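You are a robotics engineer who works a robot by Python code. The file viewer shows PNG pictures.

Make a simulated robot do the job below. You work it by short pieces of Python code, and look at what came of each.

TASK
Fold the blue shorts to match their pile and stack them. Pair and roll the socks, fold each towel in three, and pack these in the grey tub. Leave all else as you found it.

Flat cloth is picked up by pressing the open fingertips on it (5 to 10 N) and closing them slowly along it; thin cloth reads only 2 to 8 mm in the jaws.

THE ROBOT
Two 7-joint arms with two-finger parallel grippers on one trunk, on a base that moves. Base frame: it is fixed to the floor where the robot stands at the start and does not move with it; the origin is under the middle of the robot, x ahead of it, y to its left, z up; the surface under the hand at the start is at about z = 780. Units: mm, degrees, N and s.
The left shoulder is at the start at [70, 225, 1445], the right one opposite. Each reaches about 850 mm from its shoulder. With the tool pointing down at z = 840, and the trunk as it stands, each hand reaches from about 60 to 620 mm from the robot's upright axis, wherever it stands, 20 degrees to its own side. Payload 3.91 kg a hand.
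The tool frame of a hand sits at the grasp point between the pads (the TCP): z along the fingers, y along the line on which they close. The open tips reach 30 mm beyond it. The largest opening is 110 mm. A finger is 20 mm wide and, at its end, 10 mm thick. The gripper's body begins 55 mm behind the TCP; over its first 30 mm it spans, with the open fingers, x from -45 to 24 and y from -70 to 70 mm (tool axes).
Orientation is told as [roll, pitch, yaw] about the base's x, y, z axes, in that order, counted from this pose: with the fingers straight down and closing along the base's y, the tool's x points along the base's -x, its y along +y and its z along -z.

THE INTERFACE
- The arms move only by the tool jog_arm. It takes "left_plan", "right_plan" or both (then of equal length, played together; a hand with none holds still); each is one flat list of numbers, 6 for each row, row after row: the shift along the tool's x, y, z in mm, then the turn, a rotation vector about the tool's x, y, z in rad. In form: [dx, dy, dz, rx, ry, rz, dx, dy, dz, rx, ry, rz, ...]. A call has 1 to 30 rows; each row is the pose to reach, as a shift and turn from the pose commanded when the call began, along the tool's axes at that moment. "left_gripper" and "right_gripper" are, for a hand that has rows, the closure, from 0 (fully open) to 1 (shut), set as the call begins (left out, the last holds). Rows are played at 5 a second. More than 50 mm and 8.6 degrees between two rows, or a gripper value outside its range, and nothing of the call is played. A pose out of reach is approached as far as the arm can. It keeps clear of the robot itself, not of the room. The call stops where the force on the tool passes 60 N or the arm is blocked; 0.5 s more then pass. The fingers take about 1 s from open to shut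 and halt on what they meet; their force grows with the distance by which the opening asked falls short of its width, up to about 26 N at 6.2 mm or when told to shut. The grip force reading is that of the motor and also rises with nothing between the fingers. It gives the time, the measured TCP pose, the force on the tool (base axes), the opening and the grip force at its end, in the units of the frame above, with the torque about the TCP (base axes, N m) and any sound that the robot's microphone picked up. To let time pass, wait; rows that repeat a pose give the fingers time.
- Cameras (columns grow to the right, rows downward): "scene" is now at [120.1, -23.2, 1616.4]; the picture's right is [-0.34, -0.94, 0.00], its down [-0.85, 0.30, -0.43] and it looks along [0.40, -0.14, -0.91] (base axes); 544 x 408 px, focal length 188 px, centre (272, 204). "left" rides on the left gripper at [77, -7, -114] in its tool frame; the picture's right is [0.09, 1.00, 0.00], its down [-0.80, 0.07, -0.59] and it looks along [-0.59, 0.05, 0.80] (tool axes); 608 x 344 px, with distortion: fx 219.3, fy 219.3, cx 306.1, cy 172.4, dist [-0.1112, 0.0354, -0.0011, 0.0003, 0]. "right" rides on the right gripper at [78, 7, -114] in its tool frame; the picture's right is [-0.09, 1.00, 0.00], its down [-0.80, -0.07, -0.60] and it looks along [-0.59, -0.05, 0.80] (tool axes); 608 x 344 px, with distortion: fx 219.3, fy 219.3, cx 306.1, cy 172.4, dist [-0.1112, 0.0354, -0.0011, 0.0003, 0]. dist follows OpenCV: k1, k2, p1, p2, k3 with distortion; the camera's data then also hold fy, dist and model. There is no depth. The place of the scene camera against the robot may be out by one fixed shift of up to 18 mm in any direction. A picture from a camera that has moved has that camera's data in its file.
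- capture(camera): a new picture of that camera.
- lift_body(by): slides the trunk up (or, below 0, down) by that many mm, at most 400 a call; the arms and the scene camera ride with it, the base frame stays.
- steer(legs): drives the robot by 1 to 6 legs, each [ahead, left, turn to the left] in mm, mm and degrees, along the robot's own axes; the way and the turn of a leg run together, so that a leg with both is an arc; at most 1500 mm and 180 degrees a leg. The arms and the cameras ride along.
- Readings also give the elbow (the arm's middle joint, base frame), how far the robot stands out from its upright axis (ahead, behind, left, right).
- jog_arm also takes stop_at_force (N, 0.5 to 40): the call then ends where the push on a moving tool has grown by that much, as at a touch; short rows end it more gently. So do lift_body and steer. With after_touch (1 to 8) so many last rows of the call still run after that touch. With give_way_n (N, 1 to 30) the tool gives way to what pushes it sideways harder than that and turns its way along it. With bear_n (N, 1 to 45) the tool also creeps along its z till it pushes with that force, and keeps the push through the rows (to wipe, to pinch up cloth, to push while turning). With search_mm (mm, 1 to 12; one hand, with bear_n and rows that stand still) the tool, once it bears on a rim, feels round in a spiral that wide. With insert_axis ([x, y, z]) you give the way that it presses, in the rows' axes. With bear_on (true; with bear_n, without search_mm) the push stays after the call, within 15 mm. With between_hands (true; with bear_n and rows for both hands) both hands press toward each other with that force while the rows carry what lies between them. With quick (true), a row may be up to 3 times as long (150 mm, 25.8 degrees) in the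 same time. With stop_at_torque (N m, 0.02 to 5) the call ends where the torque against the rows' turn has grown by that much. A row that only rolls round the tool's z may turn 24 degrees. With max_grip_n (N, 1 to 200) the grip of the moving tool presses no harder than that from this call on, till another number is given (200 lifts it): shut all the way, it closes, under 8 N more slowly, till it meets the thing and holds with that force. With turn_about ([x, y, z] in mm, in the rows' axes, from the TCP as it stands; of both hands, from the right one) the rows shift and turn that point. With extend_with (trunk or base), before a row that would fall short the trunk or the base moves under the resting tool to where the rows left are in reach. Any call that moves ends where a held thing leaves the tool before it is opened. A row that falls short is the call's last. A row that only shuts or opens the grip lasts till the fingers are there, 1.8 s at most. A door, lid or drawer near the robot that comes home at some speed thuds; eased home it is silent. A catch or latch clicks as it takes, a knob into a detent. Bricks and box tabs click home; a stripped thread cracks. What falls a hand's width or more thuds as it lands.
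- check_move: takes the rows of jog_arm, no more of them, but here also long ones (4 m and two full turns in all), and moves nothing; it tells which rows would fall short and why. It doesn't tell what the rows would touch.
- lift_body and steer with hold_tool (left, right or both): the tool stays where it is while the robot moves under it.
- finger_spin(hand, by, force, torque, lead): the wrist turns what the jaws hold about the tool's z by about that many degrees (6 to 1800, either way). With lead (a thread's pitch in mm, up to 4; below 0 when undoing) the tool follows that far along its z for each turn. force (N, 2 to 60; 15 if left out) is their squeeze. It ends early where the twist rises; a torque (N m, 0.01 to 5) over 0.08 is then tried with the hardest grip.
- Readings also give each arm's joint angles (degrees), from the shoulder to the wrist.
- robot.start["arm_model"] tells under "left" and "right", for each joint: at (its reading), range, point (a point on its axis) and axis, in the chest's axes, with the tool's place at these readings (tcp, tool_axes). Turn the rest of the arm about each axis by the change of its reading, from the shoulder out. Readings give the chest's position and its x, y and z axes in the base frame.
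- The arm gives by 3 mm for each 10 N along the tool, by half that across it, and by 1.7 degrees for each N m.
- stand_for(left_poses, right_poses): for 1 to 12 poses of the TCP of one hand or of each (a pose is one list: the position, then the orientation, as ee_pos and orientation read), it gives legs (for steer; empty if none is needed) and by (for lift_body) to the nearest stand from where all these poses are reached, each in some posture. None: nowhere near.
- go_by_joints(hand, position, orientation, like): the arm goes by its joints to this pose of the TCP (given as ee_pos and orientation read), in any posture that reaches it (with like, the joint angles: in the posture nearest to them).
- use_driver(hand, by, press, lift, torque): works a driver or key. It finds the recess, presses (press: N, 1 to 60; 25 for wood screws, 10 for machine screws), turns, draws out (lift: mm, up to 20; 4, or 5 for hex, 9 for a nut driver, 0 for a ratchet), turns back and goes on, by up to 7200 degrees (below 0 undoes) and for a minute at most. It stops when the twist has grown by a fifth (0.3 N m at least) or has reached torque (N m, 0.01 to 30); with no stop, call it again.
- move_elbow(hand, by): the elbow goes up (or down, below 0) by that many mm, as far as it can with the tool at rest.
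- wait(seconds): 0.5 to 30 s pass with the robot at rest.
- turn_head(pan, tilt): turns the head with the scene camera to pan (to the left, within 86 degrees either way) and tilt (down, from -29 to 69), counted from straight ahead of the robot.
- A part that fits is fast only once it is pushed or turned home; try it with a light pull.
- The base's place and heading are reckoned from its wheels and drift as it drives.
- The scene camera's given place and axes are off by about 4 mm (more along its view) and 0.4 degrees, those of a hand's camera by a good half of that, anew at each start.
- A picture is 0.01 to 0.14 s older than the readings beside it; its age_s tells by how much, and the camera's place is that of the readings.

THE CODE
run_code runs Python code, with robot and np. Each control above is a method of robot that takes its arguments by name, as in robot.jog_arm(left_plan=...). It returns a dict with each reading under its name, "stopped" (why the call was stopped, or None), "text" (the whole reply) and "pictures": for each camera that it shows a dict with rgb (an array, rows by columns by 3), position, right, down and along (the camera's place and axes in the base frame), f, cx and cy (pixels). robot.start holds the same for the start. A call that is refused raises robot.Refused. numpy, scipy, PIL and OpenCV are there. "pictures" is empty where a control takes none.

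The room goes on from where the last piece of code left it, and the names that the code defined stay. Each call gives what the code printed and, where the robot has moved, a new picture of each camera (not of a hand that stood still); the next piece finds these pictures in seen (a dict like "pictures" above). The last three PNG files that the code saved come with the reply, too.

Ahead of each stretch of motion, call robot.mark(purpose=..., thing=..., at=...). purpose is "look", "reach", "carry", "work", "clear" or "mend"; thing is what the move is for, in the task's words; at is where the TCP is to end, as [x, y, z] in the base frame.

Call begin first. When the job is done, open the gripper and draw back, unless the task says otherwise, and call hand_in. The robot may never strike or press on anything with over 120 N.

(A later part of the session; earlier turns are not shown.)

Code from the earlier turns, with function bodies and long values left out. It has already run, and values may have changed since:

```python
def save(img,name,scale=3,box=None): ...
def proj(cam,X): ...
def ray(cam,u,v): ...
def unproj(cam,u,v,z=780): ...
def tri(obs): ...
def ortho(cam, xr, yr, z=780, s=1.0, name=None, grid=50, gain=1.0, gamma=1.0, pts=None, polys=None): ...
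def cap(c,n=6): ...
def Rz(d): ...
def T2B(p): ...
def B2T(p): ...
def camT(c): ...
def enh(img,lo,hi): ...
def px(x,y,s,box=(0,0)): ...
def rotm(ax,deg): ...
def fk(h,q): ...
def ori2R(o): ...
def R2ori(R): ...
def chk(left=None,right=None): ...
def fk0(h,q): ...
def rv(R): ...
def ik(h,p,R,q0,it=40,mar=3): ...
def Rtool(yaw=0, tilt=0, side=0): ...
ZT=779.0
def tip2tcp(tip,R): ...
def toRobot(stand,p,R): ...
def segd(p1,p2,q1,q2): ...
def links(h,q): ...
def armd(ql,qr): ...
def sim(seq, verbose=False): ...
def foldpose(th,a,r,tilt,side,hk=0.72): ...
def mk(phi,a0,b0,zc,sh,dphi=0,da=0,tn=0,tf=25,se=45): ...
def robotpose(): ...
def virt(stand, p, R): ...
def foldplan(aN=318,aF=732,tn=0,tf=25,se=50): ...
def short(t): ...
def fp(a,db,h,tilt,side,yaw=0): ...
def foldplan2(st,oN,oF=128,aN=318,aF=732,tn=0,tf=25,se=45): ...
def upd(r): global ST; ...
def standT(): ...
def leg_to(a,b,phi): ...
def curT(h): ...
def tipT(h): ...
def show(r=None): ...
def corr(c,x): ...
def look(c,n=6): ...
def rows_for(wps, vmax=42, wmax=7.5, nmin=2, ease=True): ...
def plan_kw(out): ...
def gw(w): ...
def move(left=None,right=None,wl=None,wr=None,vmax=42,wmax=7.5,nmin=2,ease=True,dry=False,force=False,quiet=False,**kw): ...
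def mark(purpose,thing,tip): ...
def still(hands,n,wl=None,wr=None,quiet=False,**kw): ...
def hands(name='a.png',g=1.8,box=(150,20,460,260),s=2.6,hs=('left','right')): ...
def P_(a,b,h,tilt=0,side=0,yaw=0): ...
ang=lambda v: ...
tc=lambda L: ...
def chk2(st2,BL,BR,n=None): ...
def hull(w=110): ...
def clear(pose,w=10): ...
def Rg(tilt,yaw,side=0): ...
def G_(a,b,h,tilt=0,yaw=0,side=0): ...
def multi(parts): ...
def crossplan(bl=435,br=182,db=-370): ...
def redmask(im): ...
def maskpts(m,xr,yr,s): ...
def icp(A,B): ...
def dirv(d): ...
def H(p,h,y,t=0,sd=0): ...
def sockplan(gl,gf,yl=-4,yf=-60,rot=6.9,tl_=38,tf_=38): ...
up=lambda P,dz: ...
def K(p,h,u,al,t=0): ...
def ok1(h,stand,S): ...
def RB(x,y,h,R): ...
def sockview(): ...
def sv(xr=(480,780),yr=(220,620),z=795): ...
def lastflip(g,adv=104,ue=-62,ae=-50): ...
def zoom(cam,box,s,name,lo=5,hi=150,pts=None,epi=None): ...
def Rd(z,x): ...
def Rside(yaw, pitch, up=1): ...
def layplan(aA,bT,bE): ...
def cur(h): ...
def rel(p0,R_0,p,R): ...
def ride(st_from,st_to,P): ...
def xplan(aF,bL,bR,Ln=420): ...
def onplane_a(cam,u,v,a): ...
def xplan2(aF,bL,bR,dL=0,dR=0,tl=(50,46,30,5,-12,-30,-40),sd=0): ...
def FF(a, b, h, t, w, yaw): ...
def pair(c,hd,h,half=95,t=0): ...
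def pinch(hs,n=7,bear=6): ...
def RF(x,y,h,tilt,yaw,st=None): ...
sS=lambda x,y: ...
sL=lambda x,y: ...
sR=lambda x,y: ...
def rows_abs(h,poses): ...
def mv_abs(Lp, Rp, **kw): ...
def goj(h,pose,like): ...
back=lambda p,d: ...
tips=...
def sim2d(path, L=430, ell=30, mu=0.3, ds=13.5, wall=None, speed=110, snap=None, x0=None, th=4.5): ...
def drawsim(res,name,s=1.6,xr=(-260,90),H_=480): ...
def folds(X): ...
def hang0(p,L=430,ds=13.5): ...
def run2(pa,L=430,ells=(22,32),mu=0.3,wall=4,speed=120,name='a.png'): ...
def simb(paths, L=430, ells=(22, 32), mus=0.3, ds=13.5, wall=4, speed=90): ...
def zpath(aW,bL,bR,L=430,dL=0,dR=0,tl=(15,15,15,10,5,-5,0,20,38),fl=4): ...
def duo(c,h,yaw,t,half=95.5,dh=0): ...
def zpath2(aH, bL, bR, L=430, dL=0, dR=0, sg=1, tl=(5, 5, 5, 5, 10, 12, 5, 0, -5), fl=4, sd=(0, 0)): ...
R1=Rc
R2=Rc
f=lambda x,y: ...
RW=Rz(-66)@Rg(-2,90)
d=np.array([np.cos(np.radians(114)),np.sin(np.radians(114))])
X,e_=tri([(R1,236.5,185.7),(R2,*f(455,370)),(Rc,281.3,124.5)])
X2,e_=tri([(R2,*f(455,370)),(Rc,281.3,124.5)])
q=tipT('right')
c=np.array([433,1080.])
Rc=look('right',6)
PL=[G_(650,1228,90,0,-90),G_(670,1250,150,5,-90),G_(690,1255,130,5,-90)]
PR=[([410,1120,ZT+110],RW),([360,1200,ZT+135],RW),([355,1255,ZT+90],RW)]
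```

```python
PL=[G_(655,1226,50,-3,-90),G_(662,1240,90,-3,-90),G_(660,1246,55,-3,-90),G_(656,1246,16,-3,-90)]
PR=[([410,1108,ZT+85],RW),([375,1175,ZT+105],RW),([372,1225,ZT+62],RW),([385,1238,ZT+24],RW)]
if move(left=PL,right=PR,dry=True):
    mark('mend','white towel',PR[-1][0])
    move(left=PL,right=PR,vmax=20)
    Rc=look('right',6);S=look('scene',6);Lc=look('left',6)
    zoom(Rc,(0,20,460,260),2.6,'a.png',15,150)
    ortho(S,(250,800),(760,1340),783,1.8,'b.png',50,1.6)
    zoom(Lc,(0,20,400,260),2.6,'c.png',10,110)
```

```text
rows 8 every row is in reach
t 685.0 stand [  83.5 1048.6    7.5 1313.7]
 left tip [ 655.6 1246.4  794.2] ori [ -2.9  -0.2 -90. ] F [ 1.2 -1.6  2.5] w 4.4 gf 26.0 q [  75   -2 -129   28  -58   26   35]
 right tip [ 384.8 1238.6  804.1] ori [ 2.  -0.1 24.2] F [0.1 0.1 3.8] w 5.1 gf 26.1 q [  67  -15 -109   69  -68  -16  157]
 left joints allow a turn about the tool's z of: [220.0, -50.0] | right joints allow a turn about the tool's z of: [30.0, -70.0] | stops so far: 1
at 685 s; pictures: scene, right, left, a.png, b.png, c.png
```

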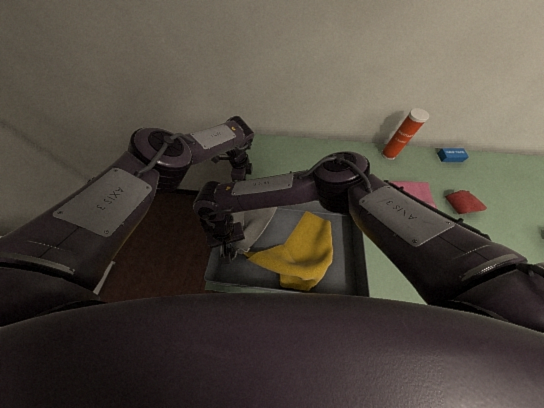

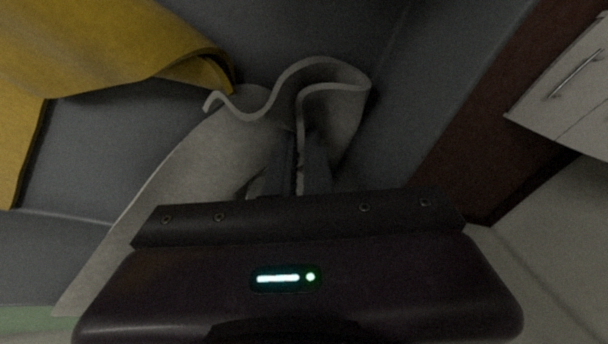

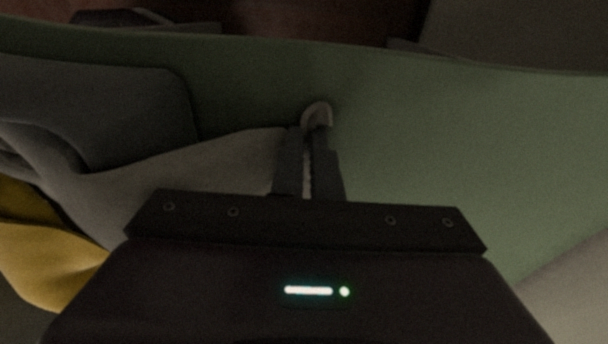

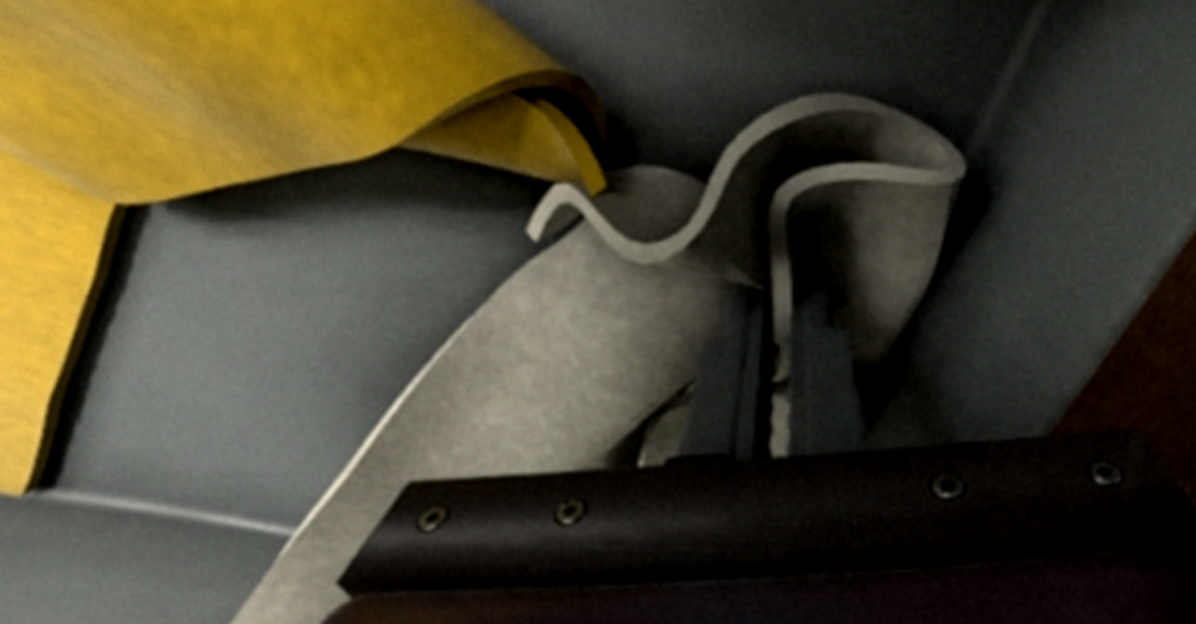

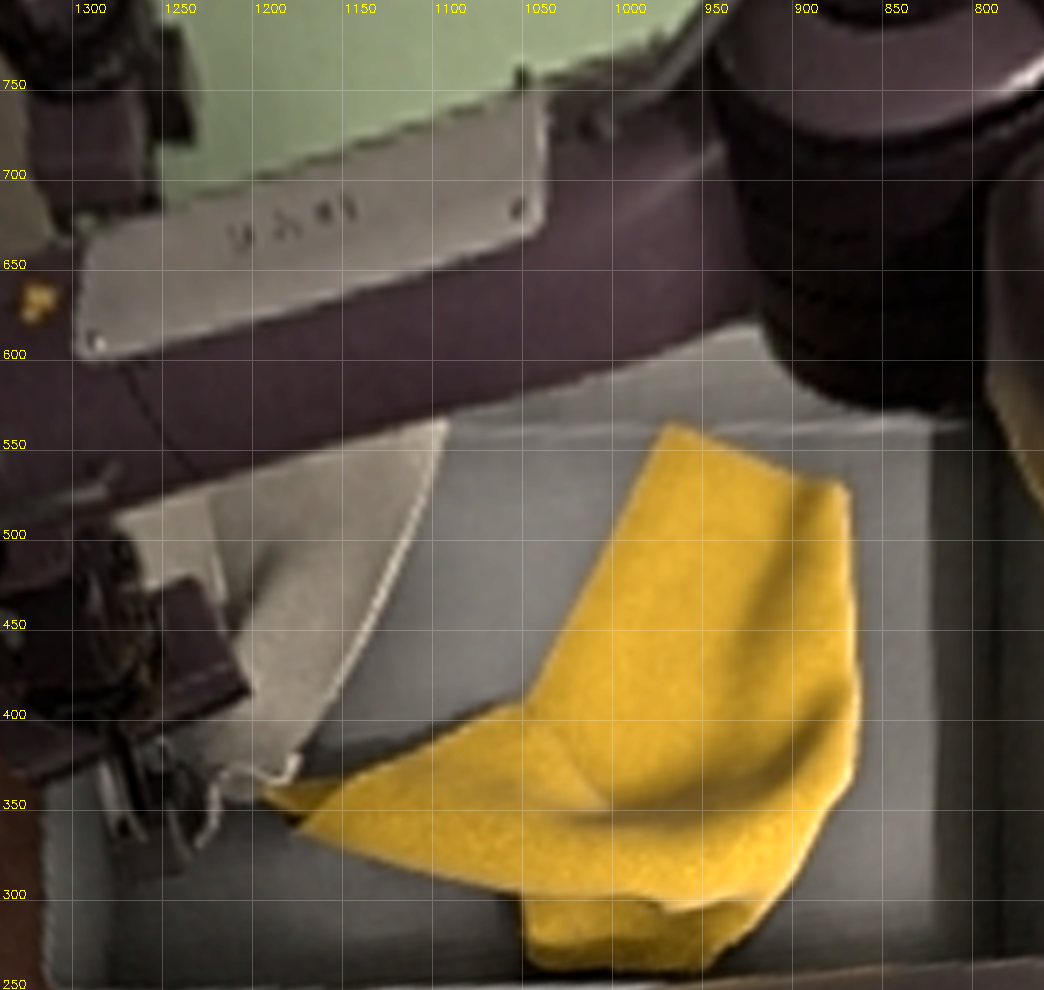

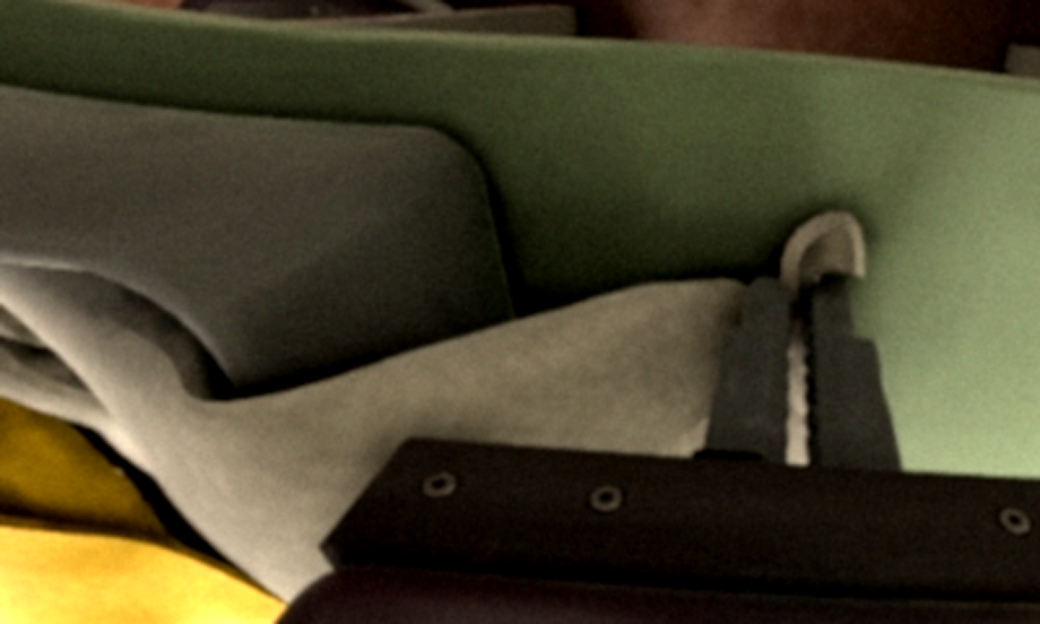

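```python
pl=tipT('left');pr=tipT('right')
mark('mend','white towel',[385,1238,ZT+80])
still(['left','right'],2,wl=30,wr=24,quiet=True)
RWl=Rz(-66)@Rg(0,-90)
PL=[G_(pl[0]+16,pl[1],16,-3,-90),G_(675,1250,80,-3,-90),G_(640,1270,170,0,-90),([500,1275,ZT+170],Rz(-30)@Rg(0,-90)),([390,1238,ZT+95],RWl)]
PR=[([pr[0],pr[1],ZT+45],RW),([pr[0],pr[1]-10,ZT+100],RW),([370,1140,ZT+120],Rz(-40)@Rg(0,90)),([350,1060,ZT+110],Rz(-10)@Rg(0,90)),([345,1050,ZT+90],Rg(0,90))]
if move(left=PL,right=PR,dry=True):
    move(left=PL,right=PR,vmax=36)
    Rc=look('right',6);S=look('scene',6);Lc=look('left',8)
    zoom(Rc,(100,0,500,220),2.6,'a.png',15,150)
    ortho(S,(250,800),(760,1340),783,1.8,'b.png',50,1.6)
    zoom(Lc,(150,0,460,220),3.6,'c.png',10,110)
```

```text
rows 18 every row is in reach
t 693.1 stand [  83.5 1048.6    7.5 1312.7]
 left tip [ 389.1 1237.4  872.6] ori [-1.00e-01  1.00e-01 -1.56e+02] F [ 0.7 -1.1 -1.1] w 29.7 gf 0.1 q [  94   36 -128  122  -58  -15    7]
 right tip [ 345.8 1049.9  866. ] ori [ 0.1  0.2 90.2] F [ 3.3  0.6 -1.2] w 24.2 gf 0.1 q [  85   12 -120  119  -65  -18  111]
 left joints allow a turn about the tool's z of: [180.0, -170.0] | right joints allow a turn about the tool's z of: [60.0, -260.0] | stops so far: 1
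at 693 s; pictures: scene, right, left, a.png, b.png, c.png
```

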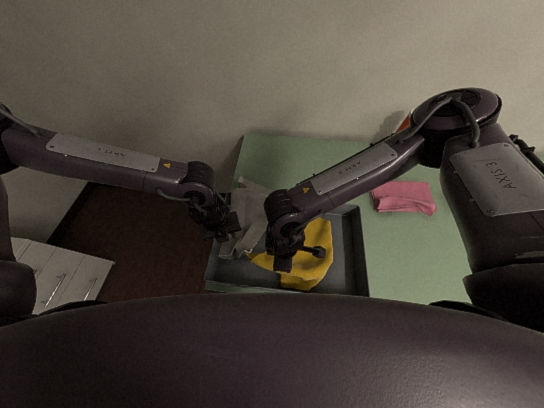

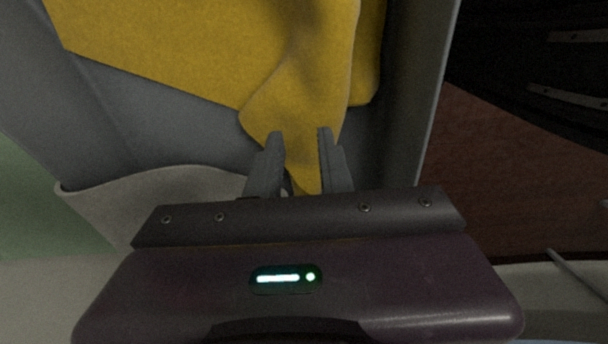

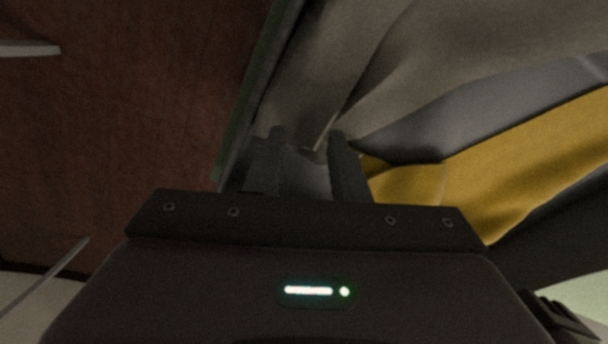

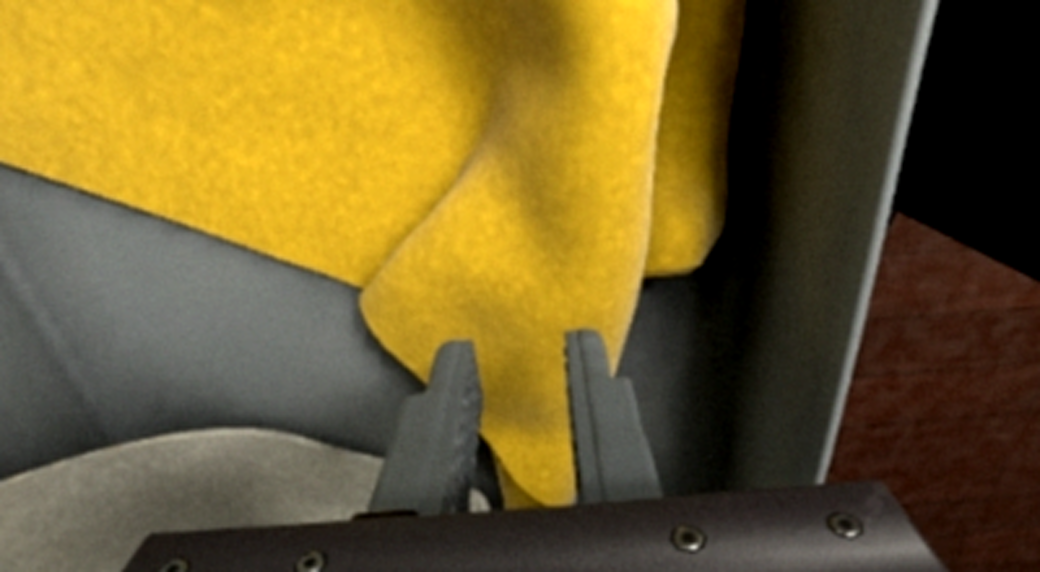

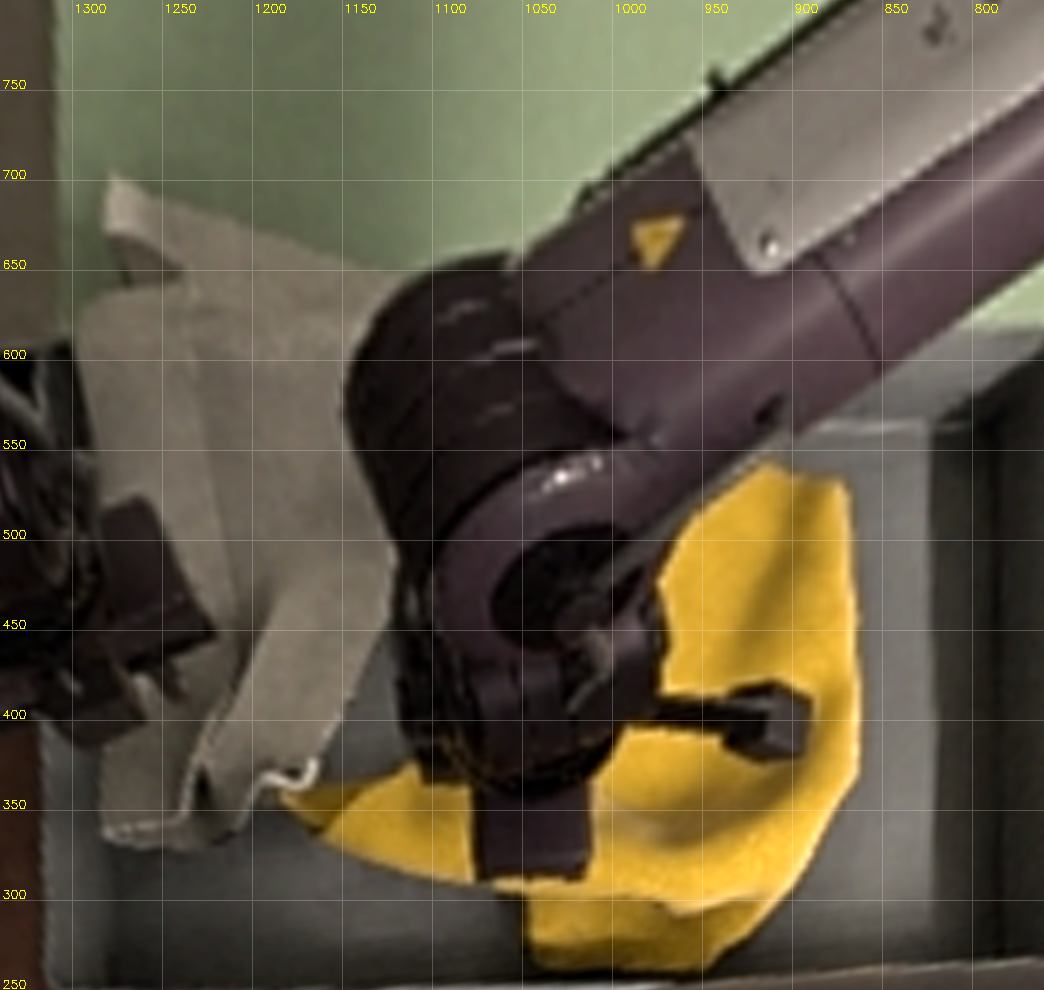

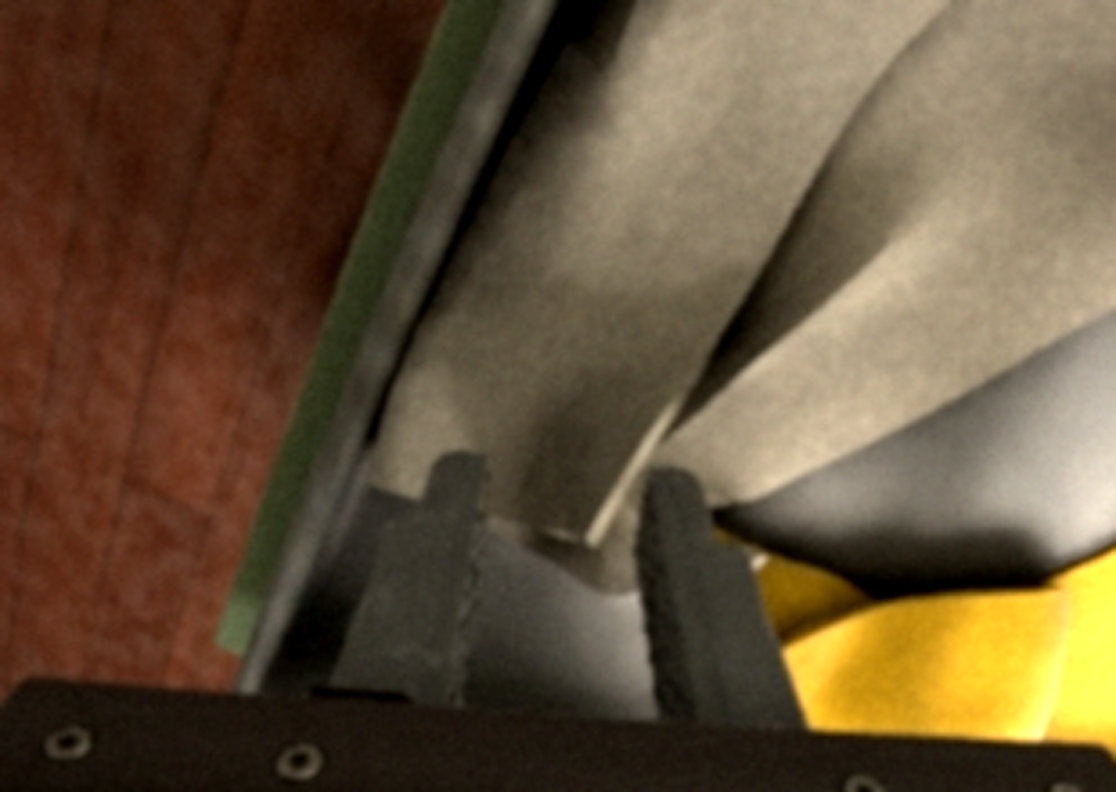

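```python
L1=Lc
g=lambda x,y:(150+x/3.6-0.5,y/3.6-0.5)
zoom(S,(205,215,275,275),14,'a.png',20,130,epi=[(L1,*g(592,545),range(790,860,15)),(L1,*g(672,405),range(790,860,15))])
for p_ in ((592,545),(672,405),(760,280),(660,440)): print([np.round(unproj(L1,*g(*p_),z)).tolist() for z in (800,815,830,845)])
```

```text
[[348.0, 1205.0, 800.0], [355.0, 1210.0, 815.0], [363.0, 1215.0, 830.0], [370.0, 1219.0, 845.0]]
[[399.0, 1208.0, 800.0], [403.0, 1213.0, 815.0], [407.0, 1217.0, 830.0], [411.0, 1222.0, 845.0]]
[[440.0, 1207.0, 800.0], [441.0, 1212.0, 815.0], [442.0, 1216.0, 830.0], [443.0, 1221.0, 845.0]]
[[388.0, 1205.0, 800.0], [393.0, 1210.0, 815.0], [398.0, 1215.0, 830.0], [402.0, 1220.0, 845.0]]
at 693 s; pictures: a.png
```

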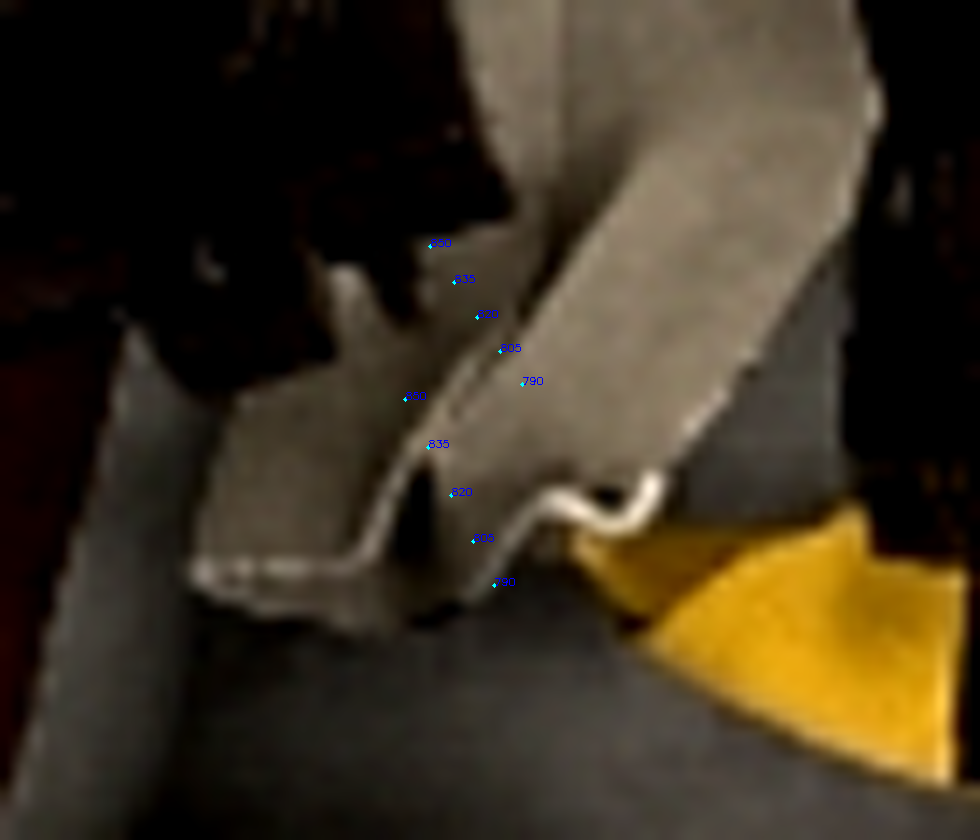

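```python
RWl=Rz(-105)@Rg(0,-90);c=np.array([368,1223.])
mark('reach','white towel',[*c,ZT+33])
move(left=[([*c,ZT+70],RWl)],wl=34,vmax=25,wmax=8,quiet=True)
Lc=look('left',10)
zoom(Lc,(200,40,420,205),5,'a.png',10,110,pts=tips((np.array([*c,ZT+33]),RWl),34),epi=[(L1,*g(592,545),range(805,860,15))])
```

```text
at 695 s; pictures: scene, left, a.png
```

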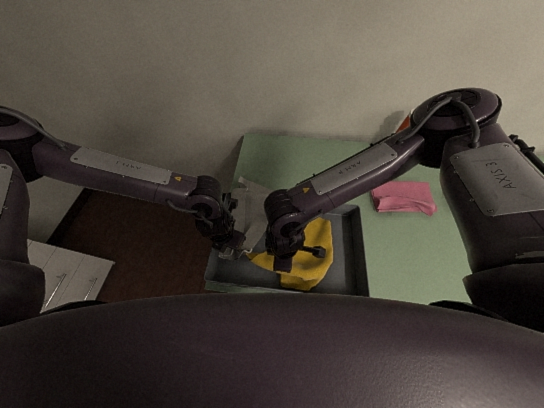

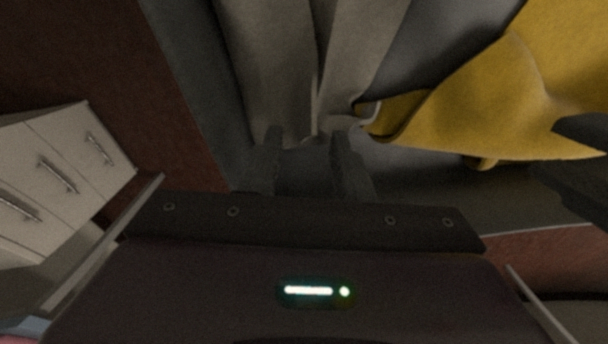

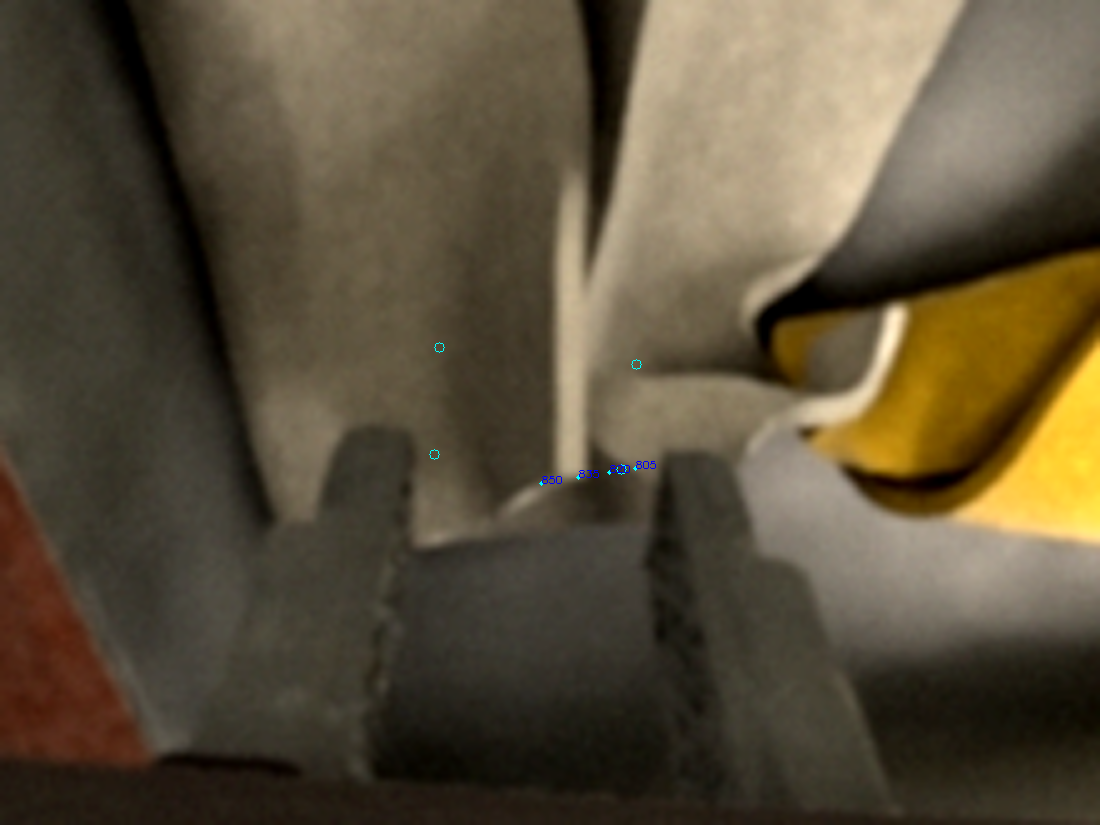

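```python
c=np.array([373,1219.])
PL=[([*c,ZT+33],RWl)];PR=[G_(342,1075,48,0,90)]
if move(left=PL,right=PR,dry=True):
    move(left=PL,right=PR,wr=12,vmax=16,quiet=True)
    still(['left'],6,wl=0,max_grip_n=200)
    mark('mend','white towel',[345,930,ZT+14])
    move(right=[G_(342,1075,8,0,90)],vmax=15,stop_at_force=6)
    Lc=look('left',6)
    zoom(Lc,(200,20,520,205),4,'a.png',10,130)
```

```text
rows 3 every row is in reach
t 697.9 stand [  83.5 1048.6    7.5 1313.5]
 left tip [ 372.1 1219.5  812.1] ori [1.000e-01 0.000e+00 1.647e+02] F [ 1.  -1.  -1.3] w 5.3 gf 25.6 q [  81   33 -126  115  -55  -23  -36]
 right tip [ 342.1 1075.1  826.6] ori [ 0.3 -0.1 89.8] F [ 1.5 -1.2 -0.2] w 12.1 gf 0.1 q [  80    7 -122  110  -62  -21  109]
 left joints allow a turn about the tool's z of: [140.0, -220.0] | stops so far: 1
t 700.0 stand [  83.5 1048.6    7.5 1313.5] STOPPED: stopped in row 4 (right hand): the force on the tool changed by as much as was asked; the commanded pose now lies on the row's line, as far along as the tool got
 left tip [ 372.1 1219.3  812. ] ori [  0.2   0.  164.7] F [ 0.6 -0.3 -0.5] w 5.3 gf 26.0 q [  81   33 -126  114  -55  -23  -36]
 right tip [ 342.1 1074.8  797.7] ori [-0.2 -0.2 89.8] F [2.1 0.6 2.1] w 12.1 gf 0.0 q [  76    6 -124  106  -59  -23  105]
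 right joints allow a turn about the tool's z of: [80.0, -290.0] | stops so far: 1 | stopped in row 4 (right hand): the force on the tool changed by as much as was asked; the commanded pose now lies on the row's line, as far along as the tool got
at 700 s; pictures: scene, right, left, a.png
```

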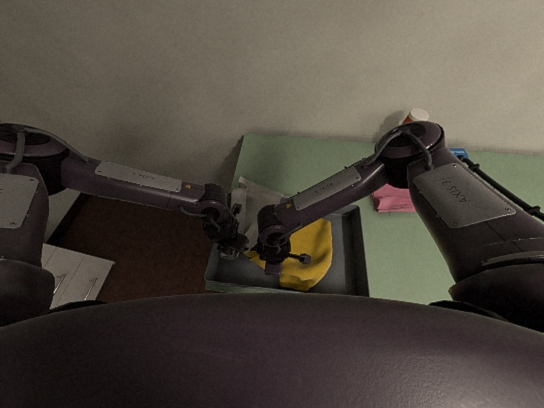

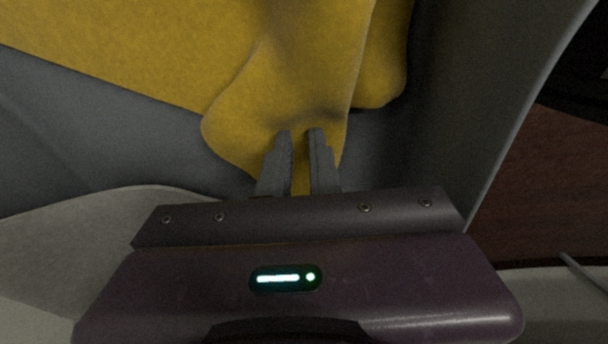

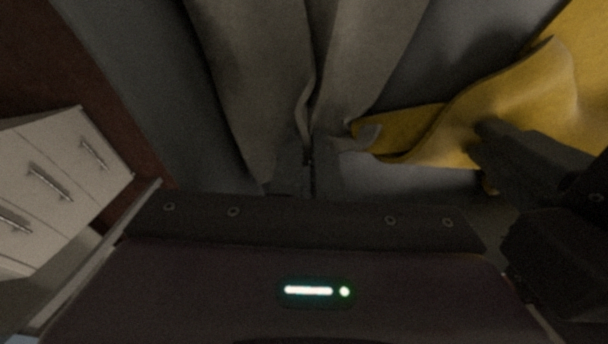

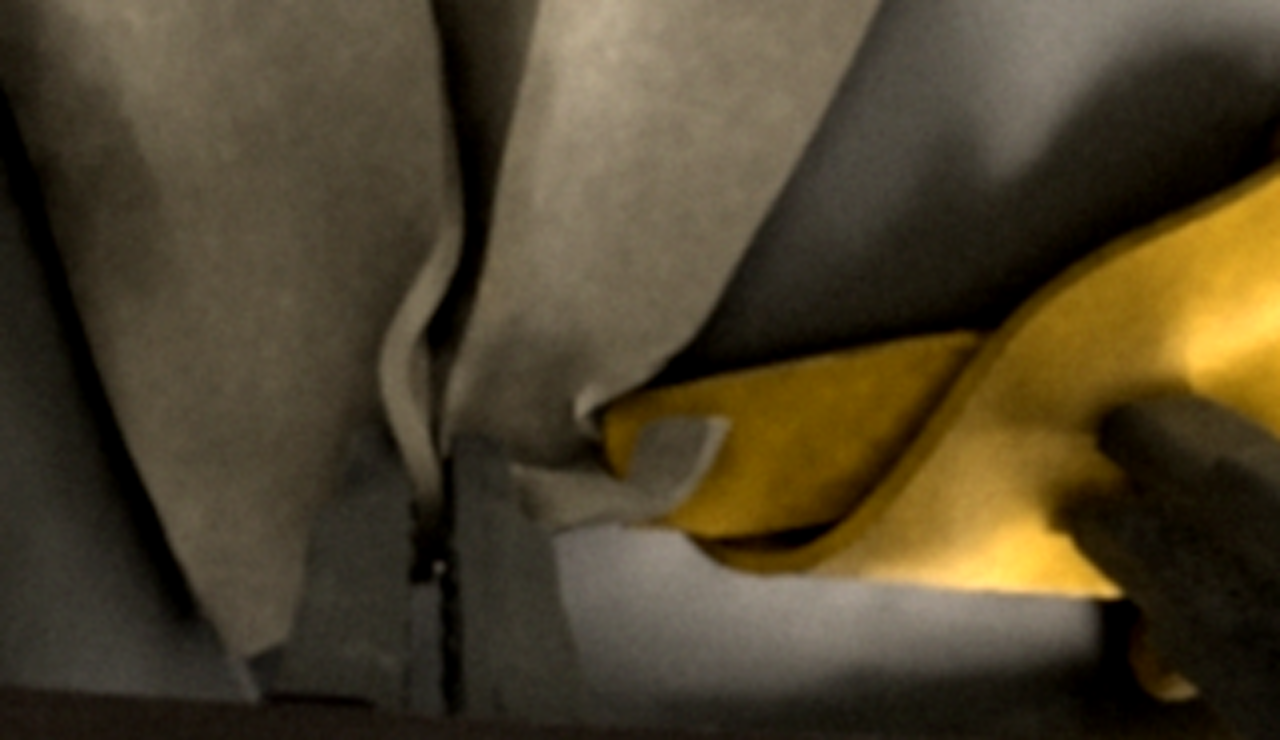

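```python
p0=tipT('right')
PL=[([378,1232,ZT+40],RWl),([385,1240,ZT+34],Rz(-95)@Rg(0,-90))]
PR=[([346,1000,p0[2]-1.2],Rg(0,90)),([356,905,p0[2]-1.2],Rg(0,90))]
if move(left=PL,right=PR,dry=True):
    move(left=PL,right=PR,vmax=14)
    Lc=look('left',6);S=look('scene',6)
    zoom(Lc,(200,0,608,220),3,'a.png',10,130)
    ortho(S,(250,800),(760,1340),783,1.8,'b.png',50,1.6)
```

```text
rows 6 every row is in reach
t 703.9 stand [  83.5 1048.6    7.5 1314. ]
 left tip [ 384.8 1239.3  813.1] ori [ 1.000e-01 -2.000e-01  1.747e+02] F [ 1.5 -1.8  0.1] w 5.3 gf 26.4 q [  81   37 -124  113  -55  -21  -31]
 right tip [356.6 905.  796.4] ori [-0.2  0.2 90.2] F [3.5 3.9 1. ] w 12.1 gf 0.1 q [  73   46 -125  121  -52  -34   74]
 left joints allow a turn about the tool's z of: [150.0, -210.0] | right joints allow a turn about the tool's z of: [100.0, -250.0] | stops so far: 1
at 704 s; pictures: scene, right, left, a.png, b.png
```

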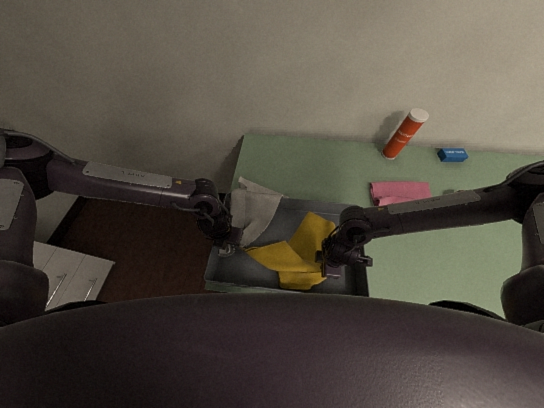

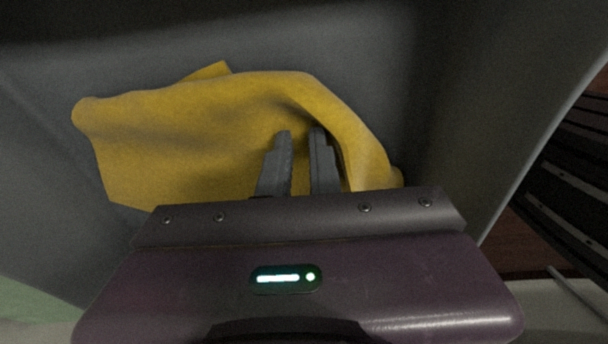

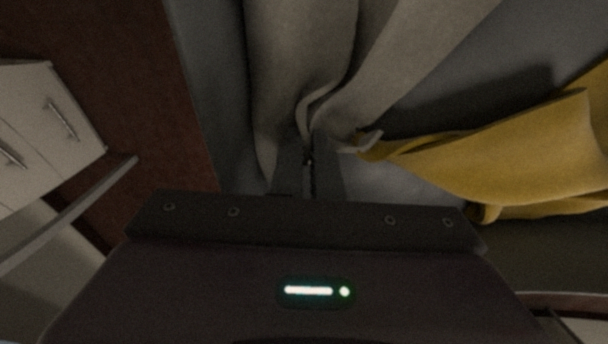

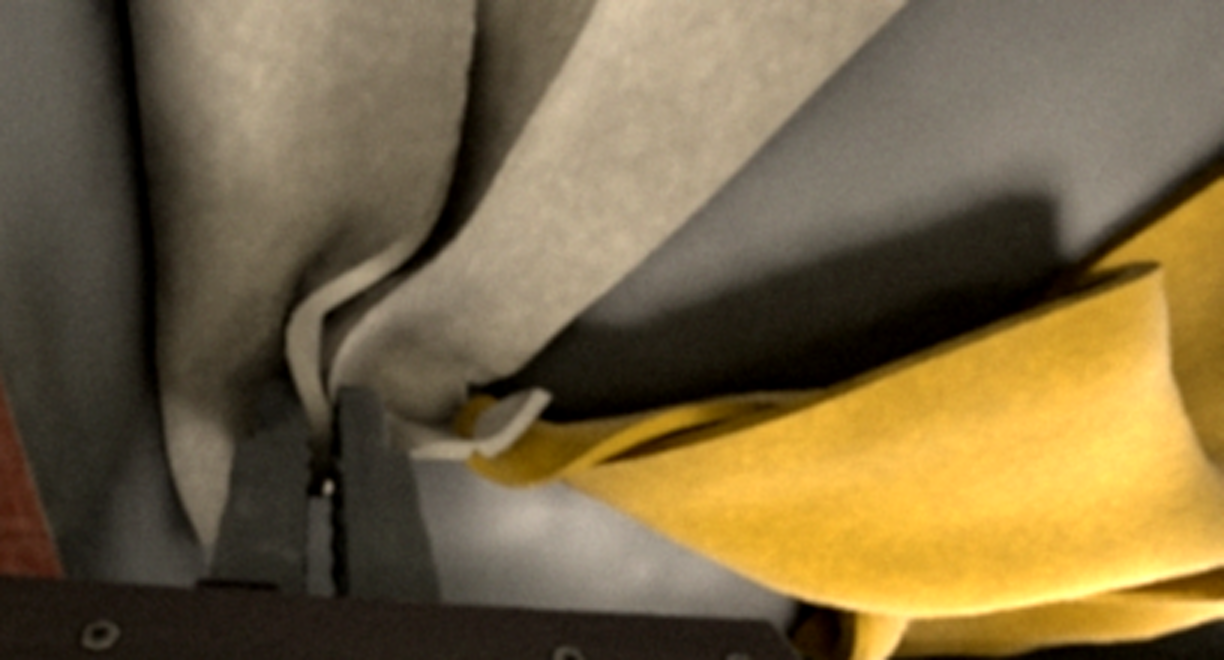

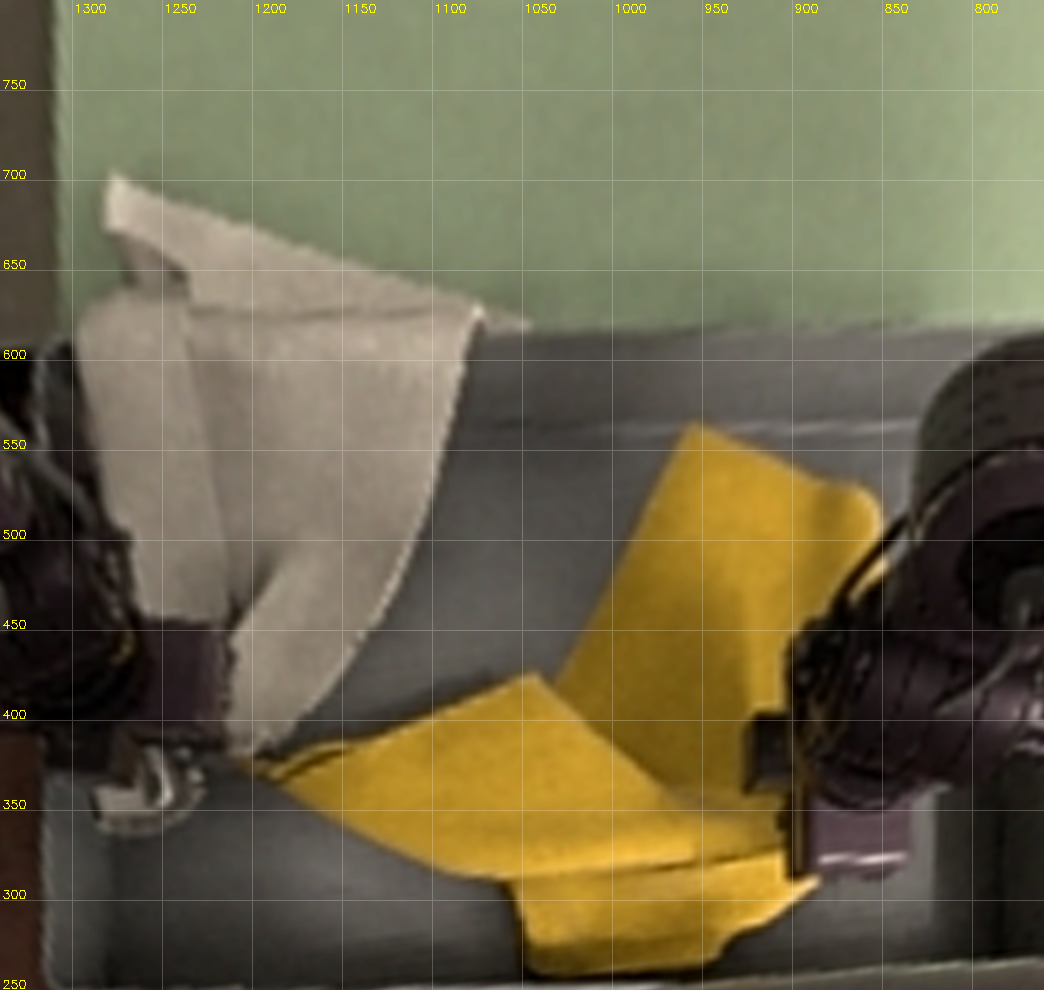

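```python
PR=[G_(356,925,60,0,90),G_(356,1075,62,0,90,8),G_(358,1118,45,0,90,12)]
if move(right=PR,dry=True):
    mark('mend','white towel',[365,945,ZT+12])
    move(right=PR,vmax=36,quiet=True)
    move(right=[G_(358,1118,6,0,90,12)],vmax=15,stop_at_force=6,quiet=True)
    p0=tipT('right')
    still(['right'],2,bear_n=6,quiet=True);p0=tipT('right')
    move(right=[([362,1030,p0[2]],Rg(0,90,12))],vmax=12,bear_n=6)
    Lc=look('left',6);S=look('scene',6)
    zoom(Lc,(200,0,608,220),3,'a.png',10,130)
    ortho(S,(250,800),(760,1340),783,1.8,'b.png',50,1.6)
```

```text
rows 7 every row is in reach
t 708.7 stand [  83.5 1048.6    7.5 1313.3] STOPPED: stopped in row 4 (right hand): the force on the tool changed by as much as was asked; the commanded pose now lies on the row's line, as far along as the tool got
 left tip [ 384.5 1240.5  813.2] ori [  0.2  -0.2 174.7] F [-0.5 -1.3 -1.3] w 5.3 gf 25.9 q [  81   38 -124  113  -55  -21  -31]
 right tip [ 357.7 1118.4  793.6] ori [  0.  -12.1  90.1] F [2.6 0.7 1.6] w 12.1 gf 0.1 q [  66   17 -114  104  -51  -30   86]
 right joints allow a turn about the tool's z of: [270.0, -280.0] | stops so far: 1 | stopped in row 4 (right hand): the force on the tool changed by as much as was asked; the commanded pose now lies on the row's line, as far along as the tool got
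t 711.7 stand [  83.5 1048.6    7.5 1313.5]
 left tip [ 382.9 1233.   813.7] ori [  1.8  -0.2 174.8] F [ -0.5 -16.8  -4.3] w 7.9 gf 26.2 q [  81   38 -124  114  -54  -21  -32]
 right tip [ 363.4 1042.1  792.2] ori [ -0.3 -14.1  90. ] F [ 2.8 20.8 17.3] w 11.7 gf 0.1 q [  67   34 -118  114  -41  -31   74]
 right joints allow a turn about the tool's z of: [280.0, -260.0] | stops so far: 1
at 712 s; pictures: scene, right, left, a.png, b.png
```

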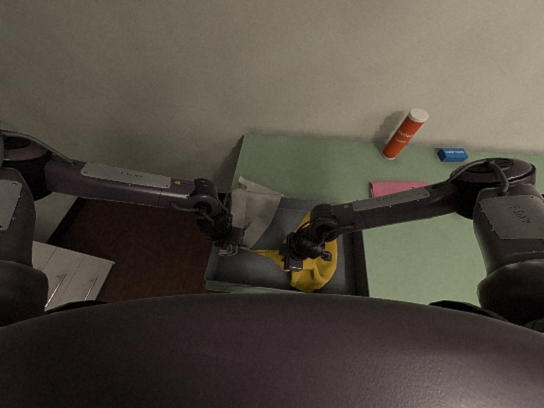

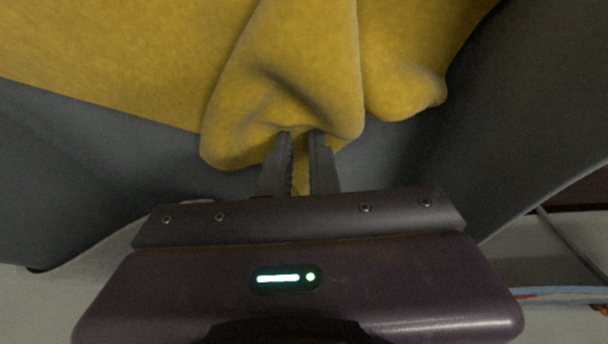

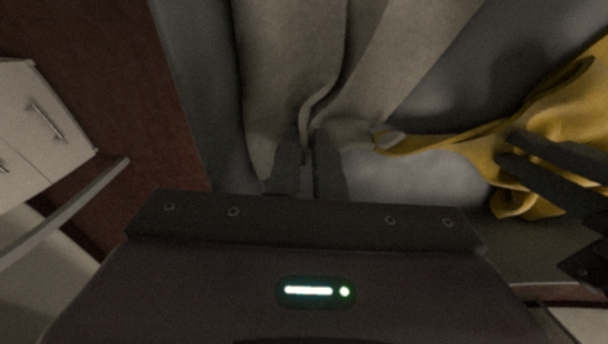

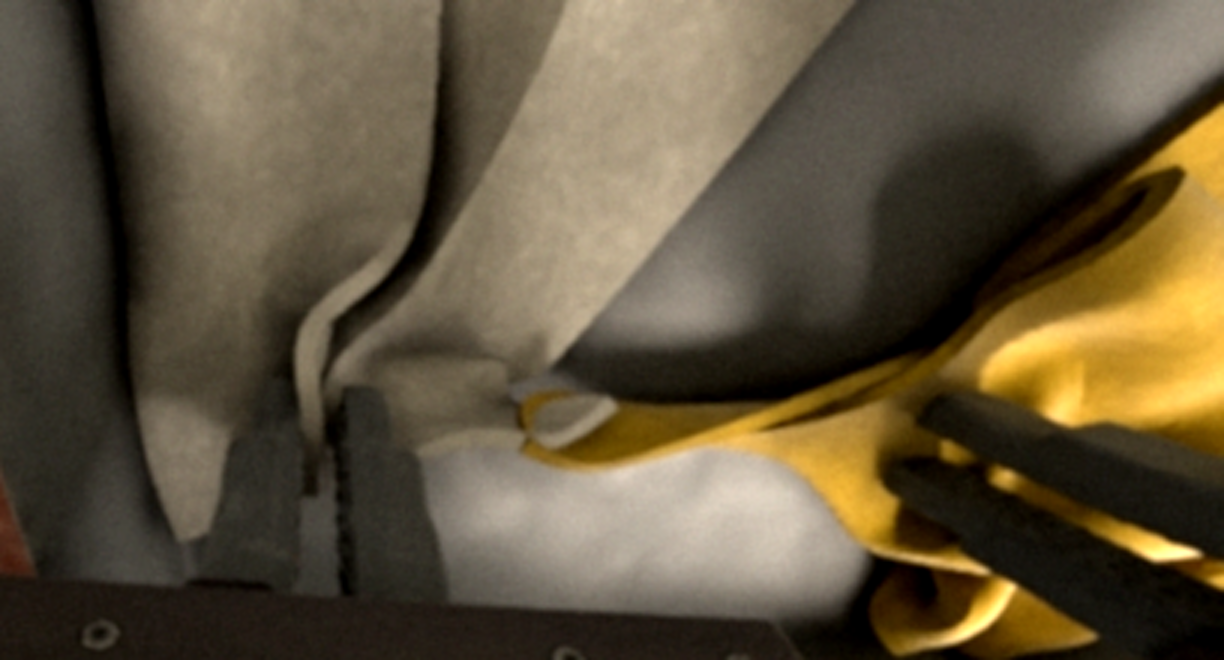

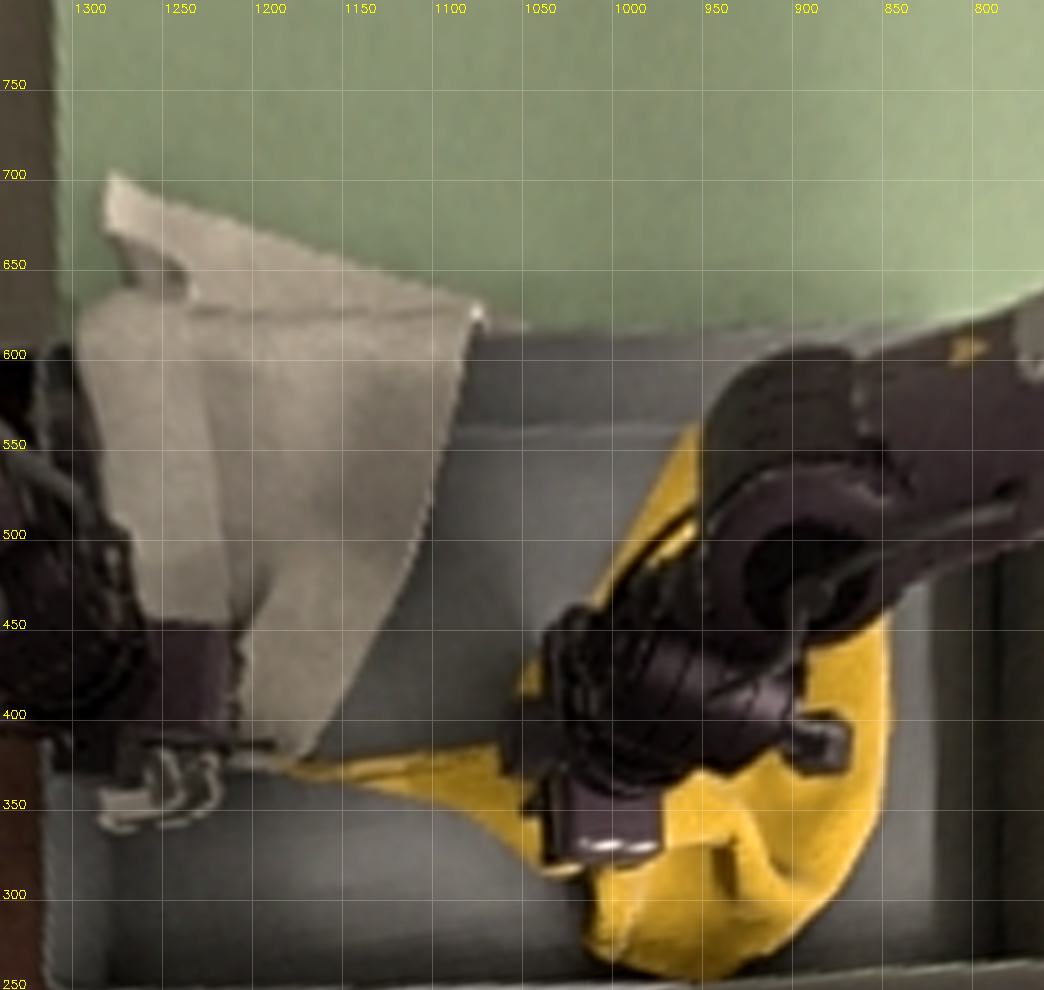

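```python
pr=tipT('right')
mark('look','white towel',[375,1090,ZT+75])
move(right=[([pr[0],pr[1]+6,pr[2]+8],Rg(0,90,12)),([pr[0],pr[1]+15,ZT+50],Rg(0,90,12))],vmax=15,quiet=True)
PL=[([385,1225,ZT+85],Rz(-95)@Rg(0,-90))];PR=[G_(350,1100,70,0,90,35)]
if move(left=PL,right=PR,dry=True):
    move(left=PL,right=PR,wr=60,vmax=20)
    Rc=look('right',12);Lc=look('left',10)
    zoom(Rc,(180,20,430,205),4.5,'a.png',10,120,pts=[tipT('left')])
    zoom(Lc,(220,40,440,205),4.5,'b.png',10,120)
```

```text
rows 5 every row is in reach
t 714.6 stand [  83.5 1048.6    7.5 1314.3]
 left tip [ 384.7 1225.3  864.2] ori [  0.   -0.2 174.8] F [-0.1  0.7 -0.6] w 5.3 gf 26.0 q [  86   37 -120  120  -62  -18  -24]
 right tip [ 349.4 1100.1  849.2] ori [ -0.3 -34.9  90.3] F [ 1.5 -1.7 -2.6] w 59.8 gf 0.1 q [  64   44 -117  122  -20  -26   57]
 left joints allow a turn about the tool's z of: [160.0, -200.0] | right joints allow a turn about the tool's z of: [130.0, -240.0] | stops so far: 1
at 715 s; pictures: scene, right, left, a.png, b.png
```

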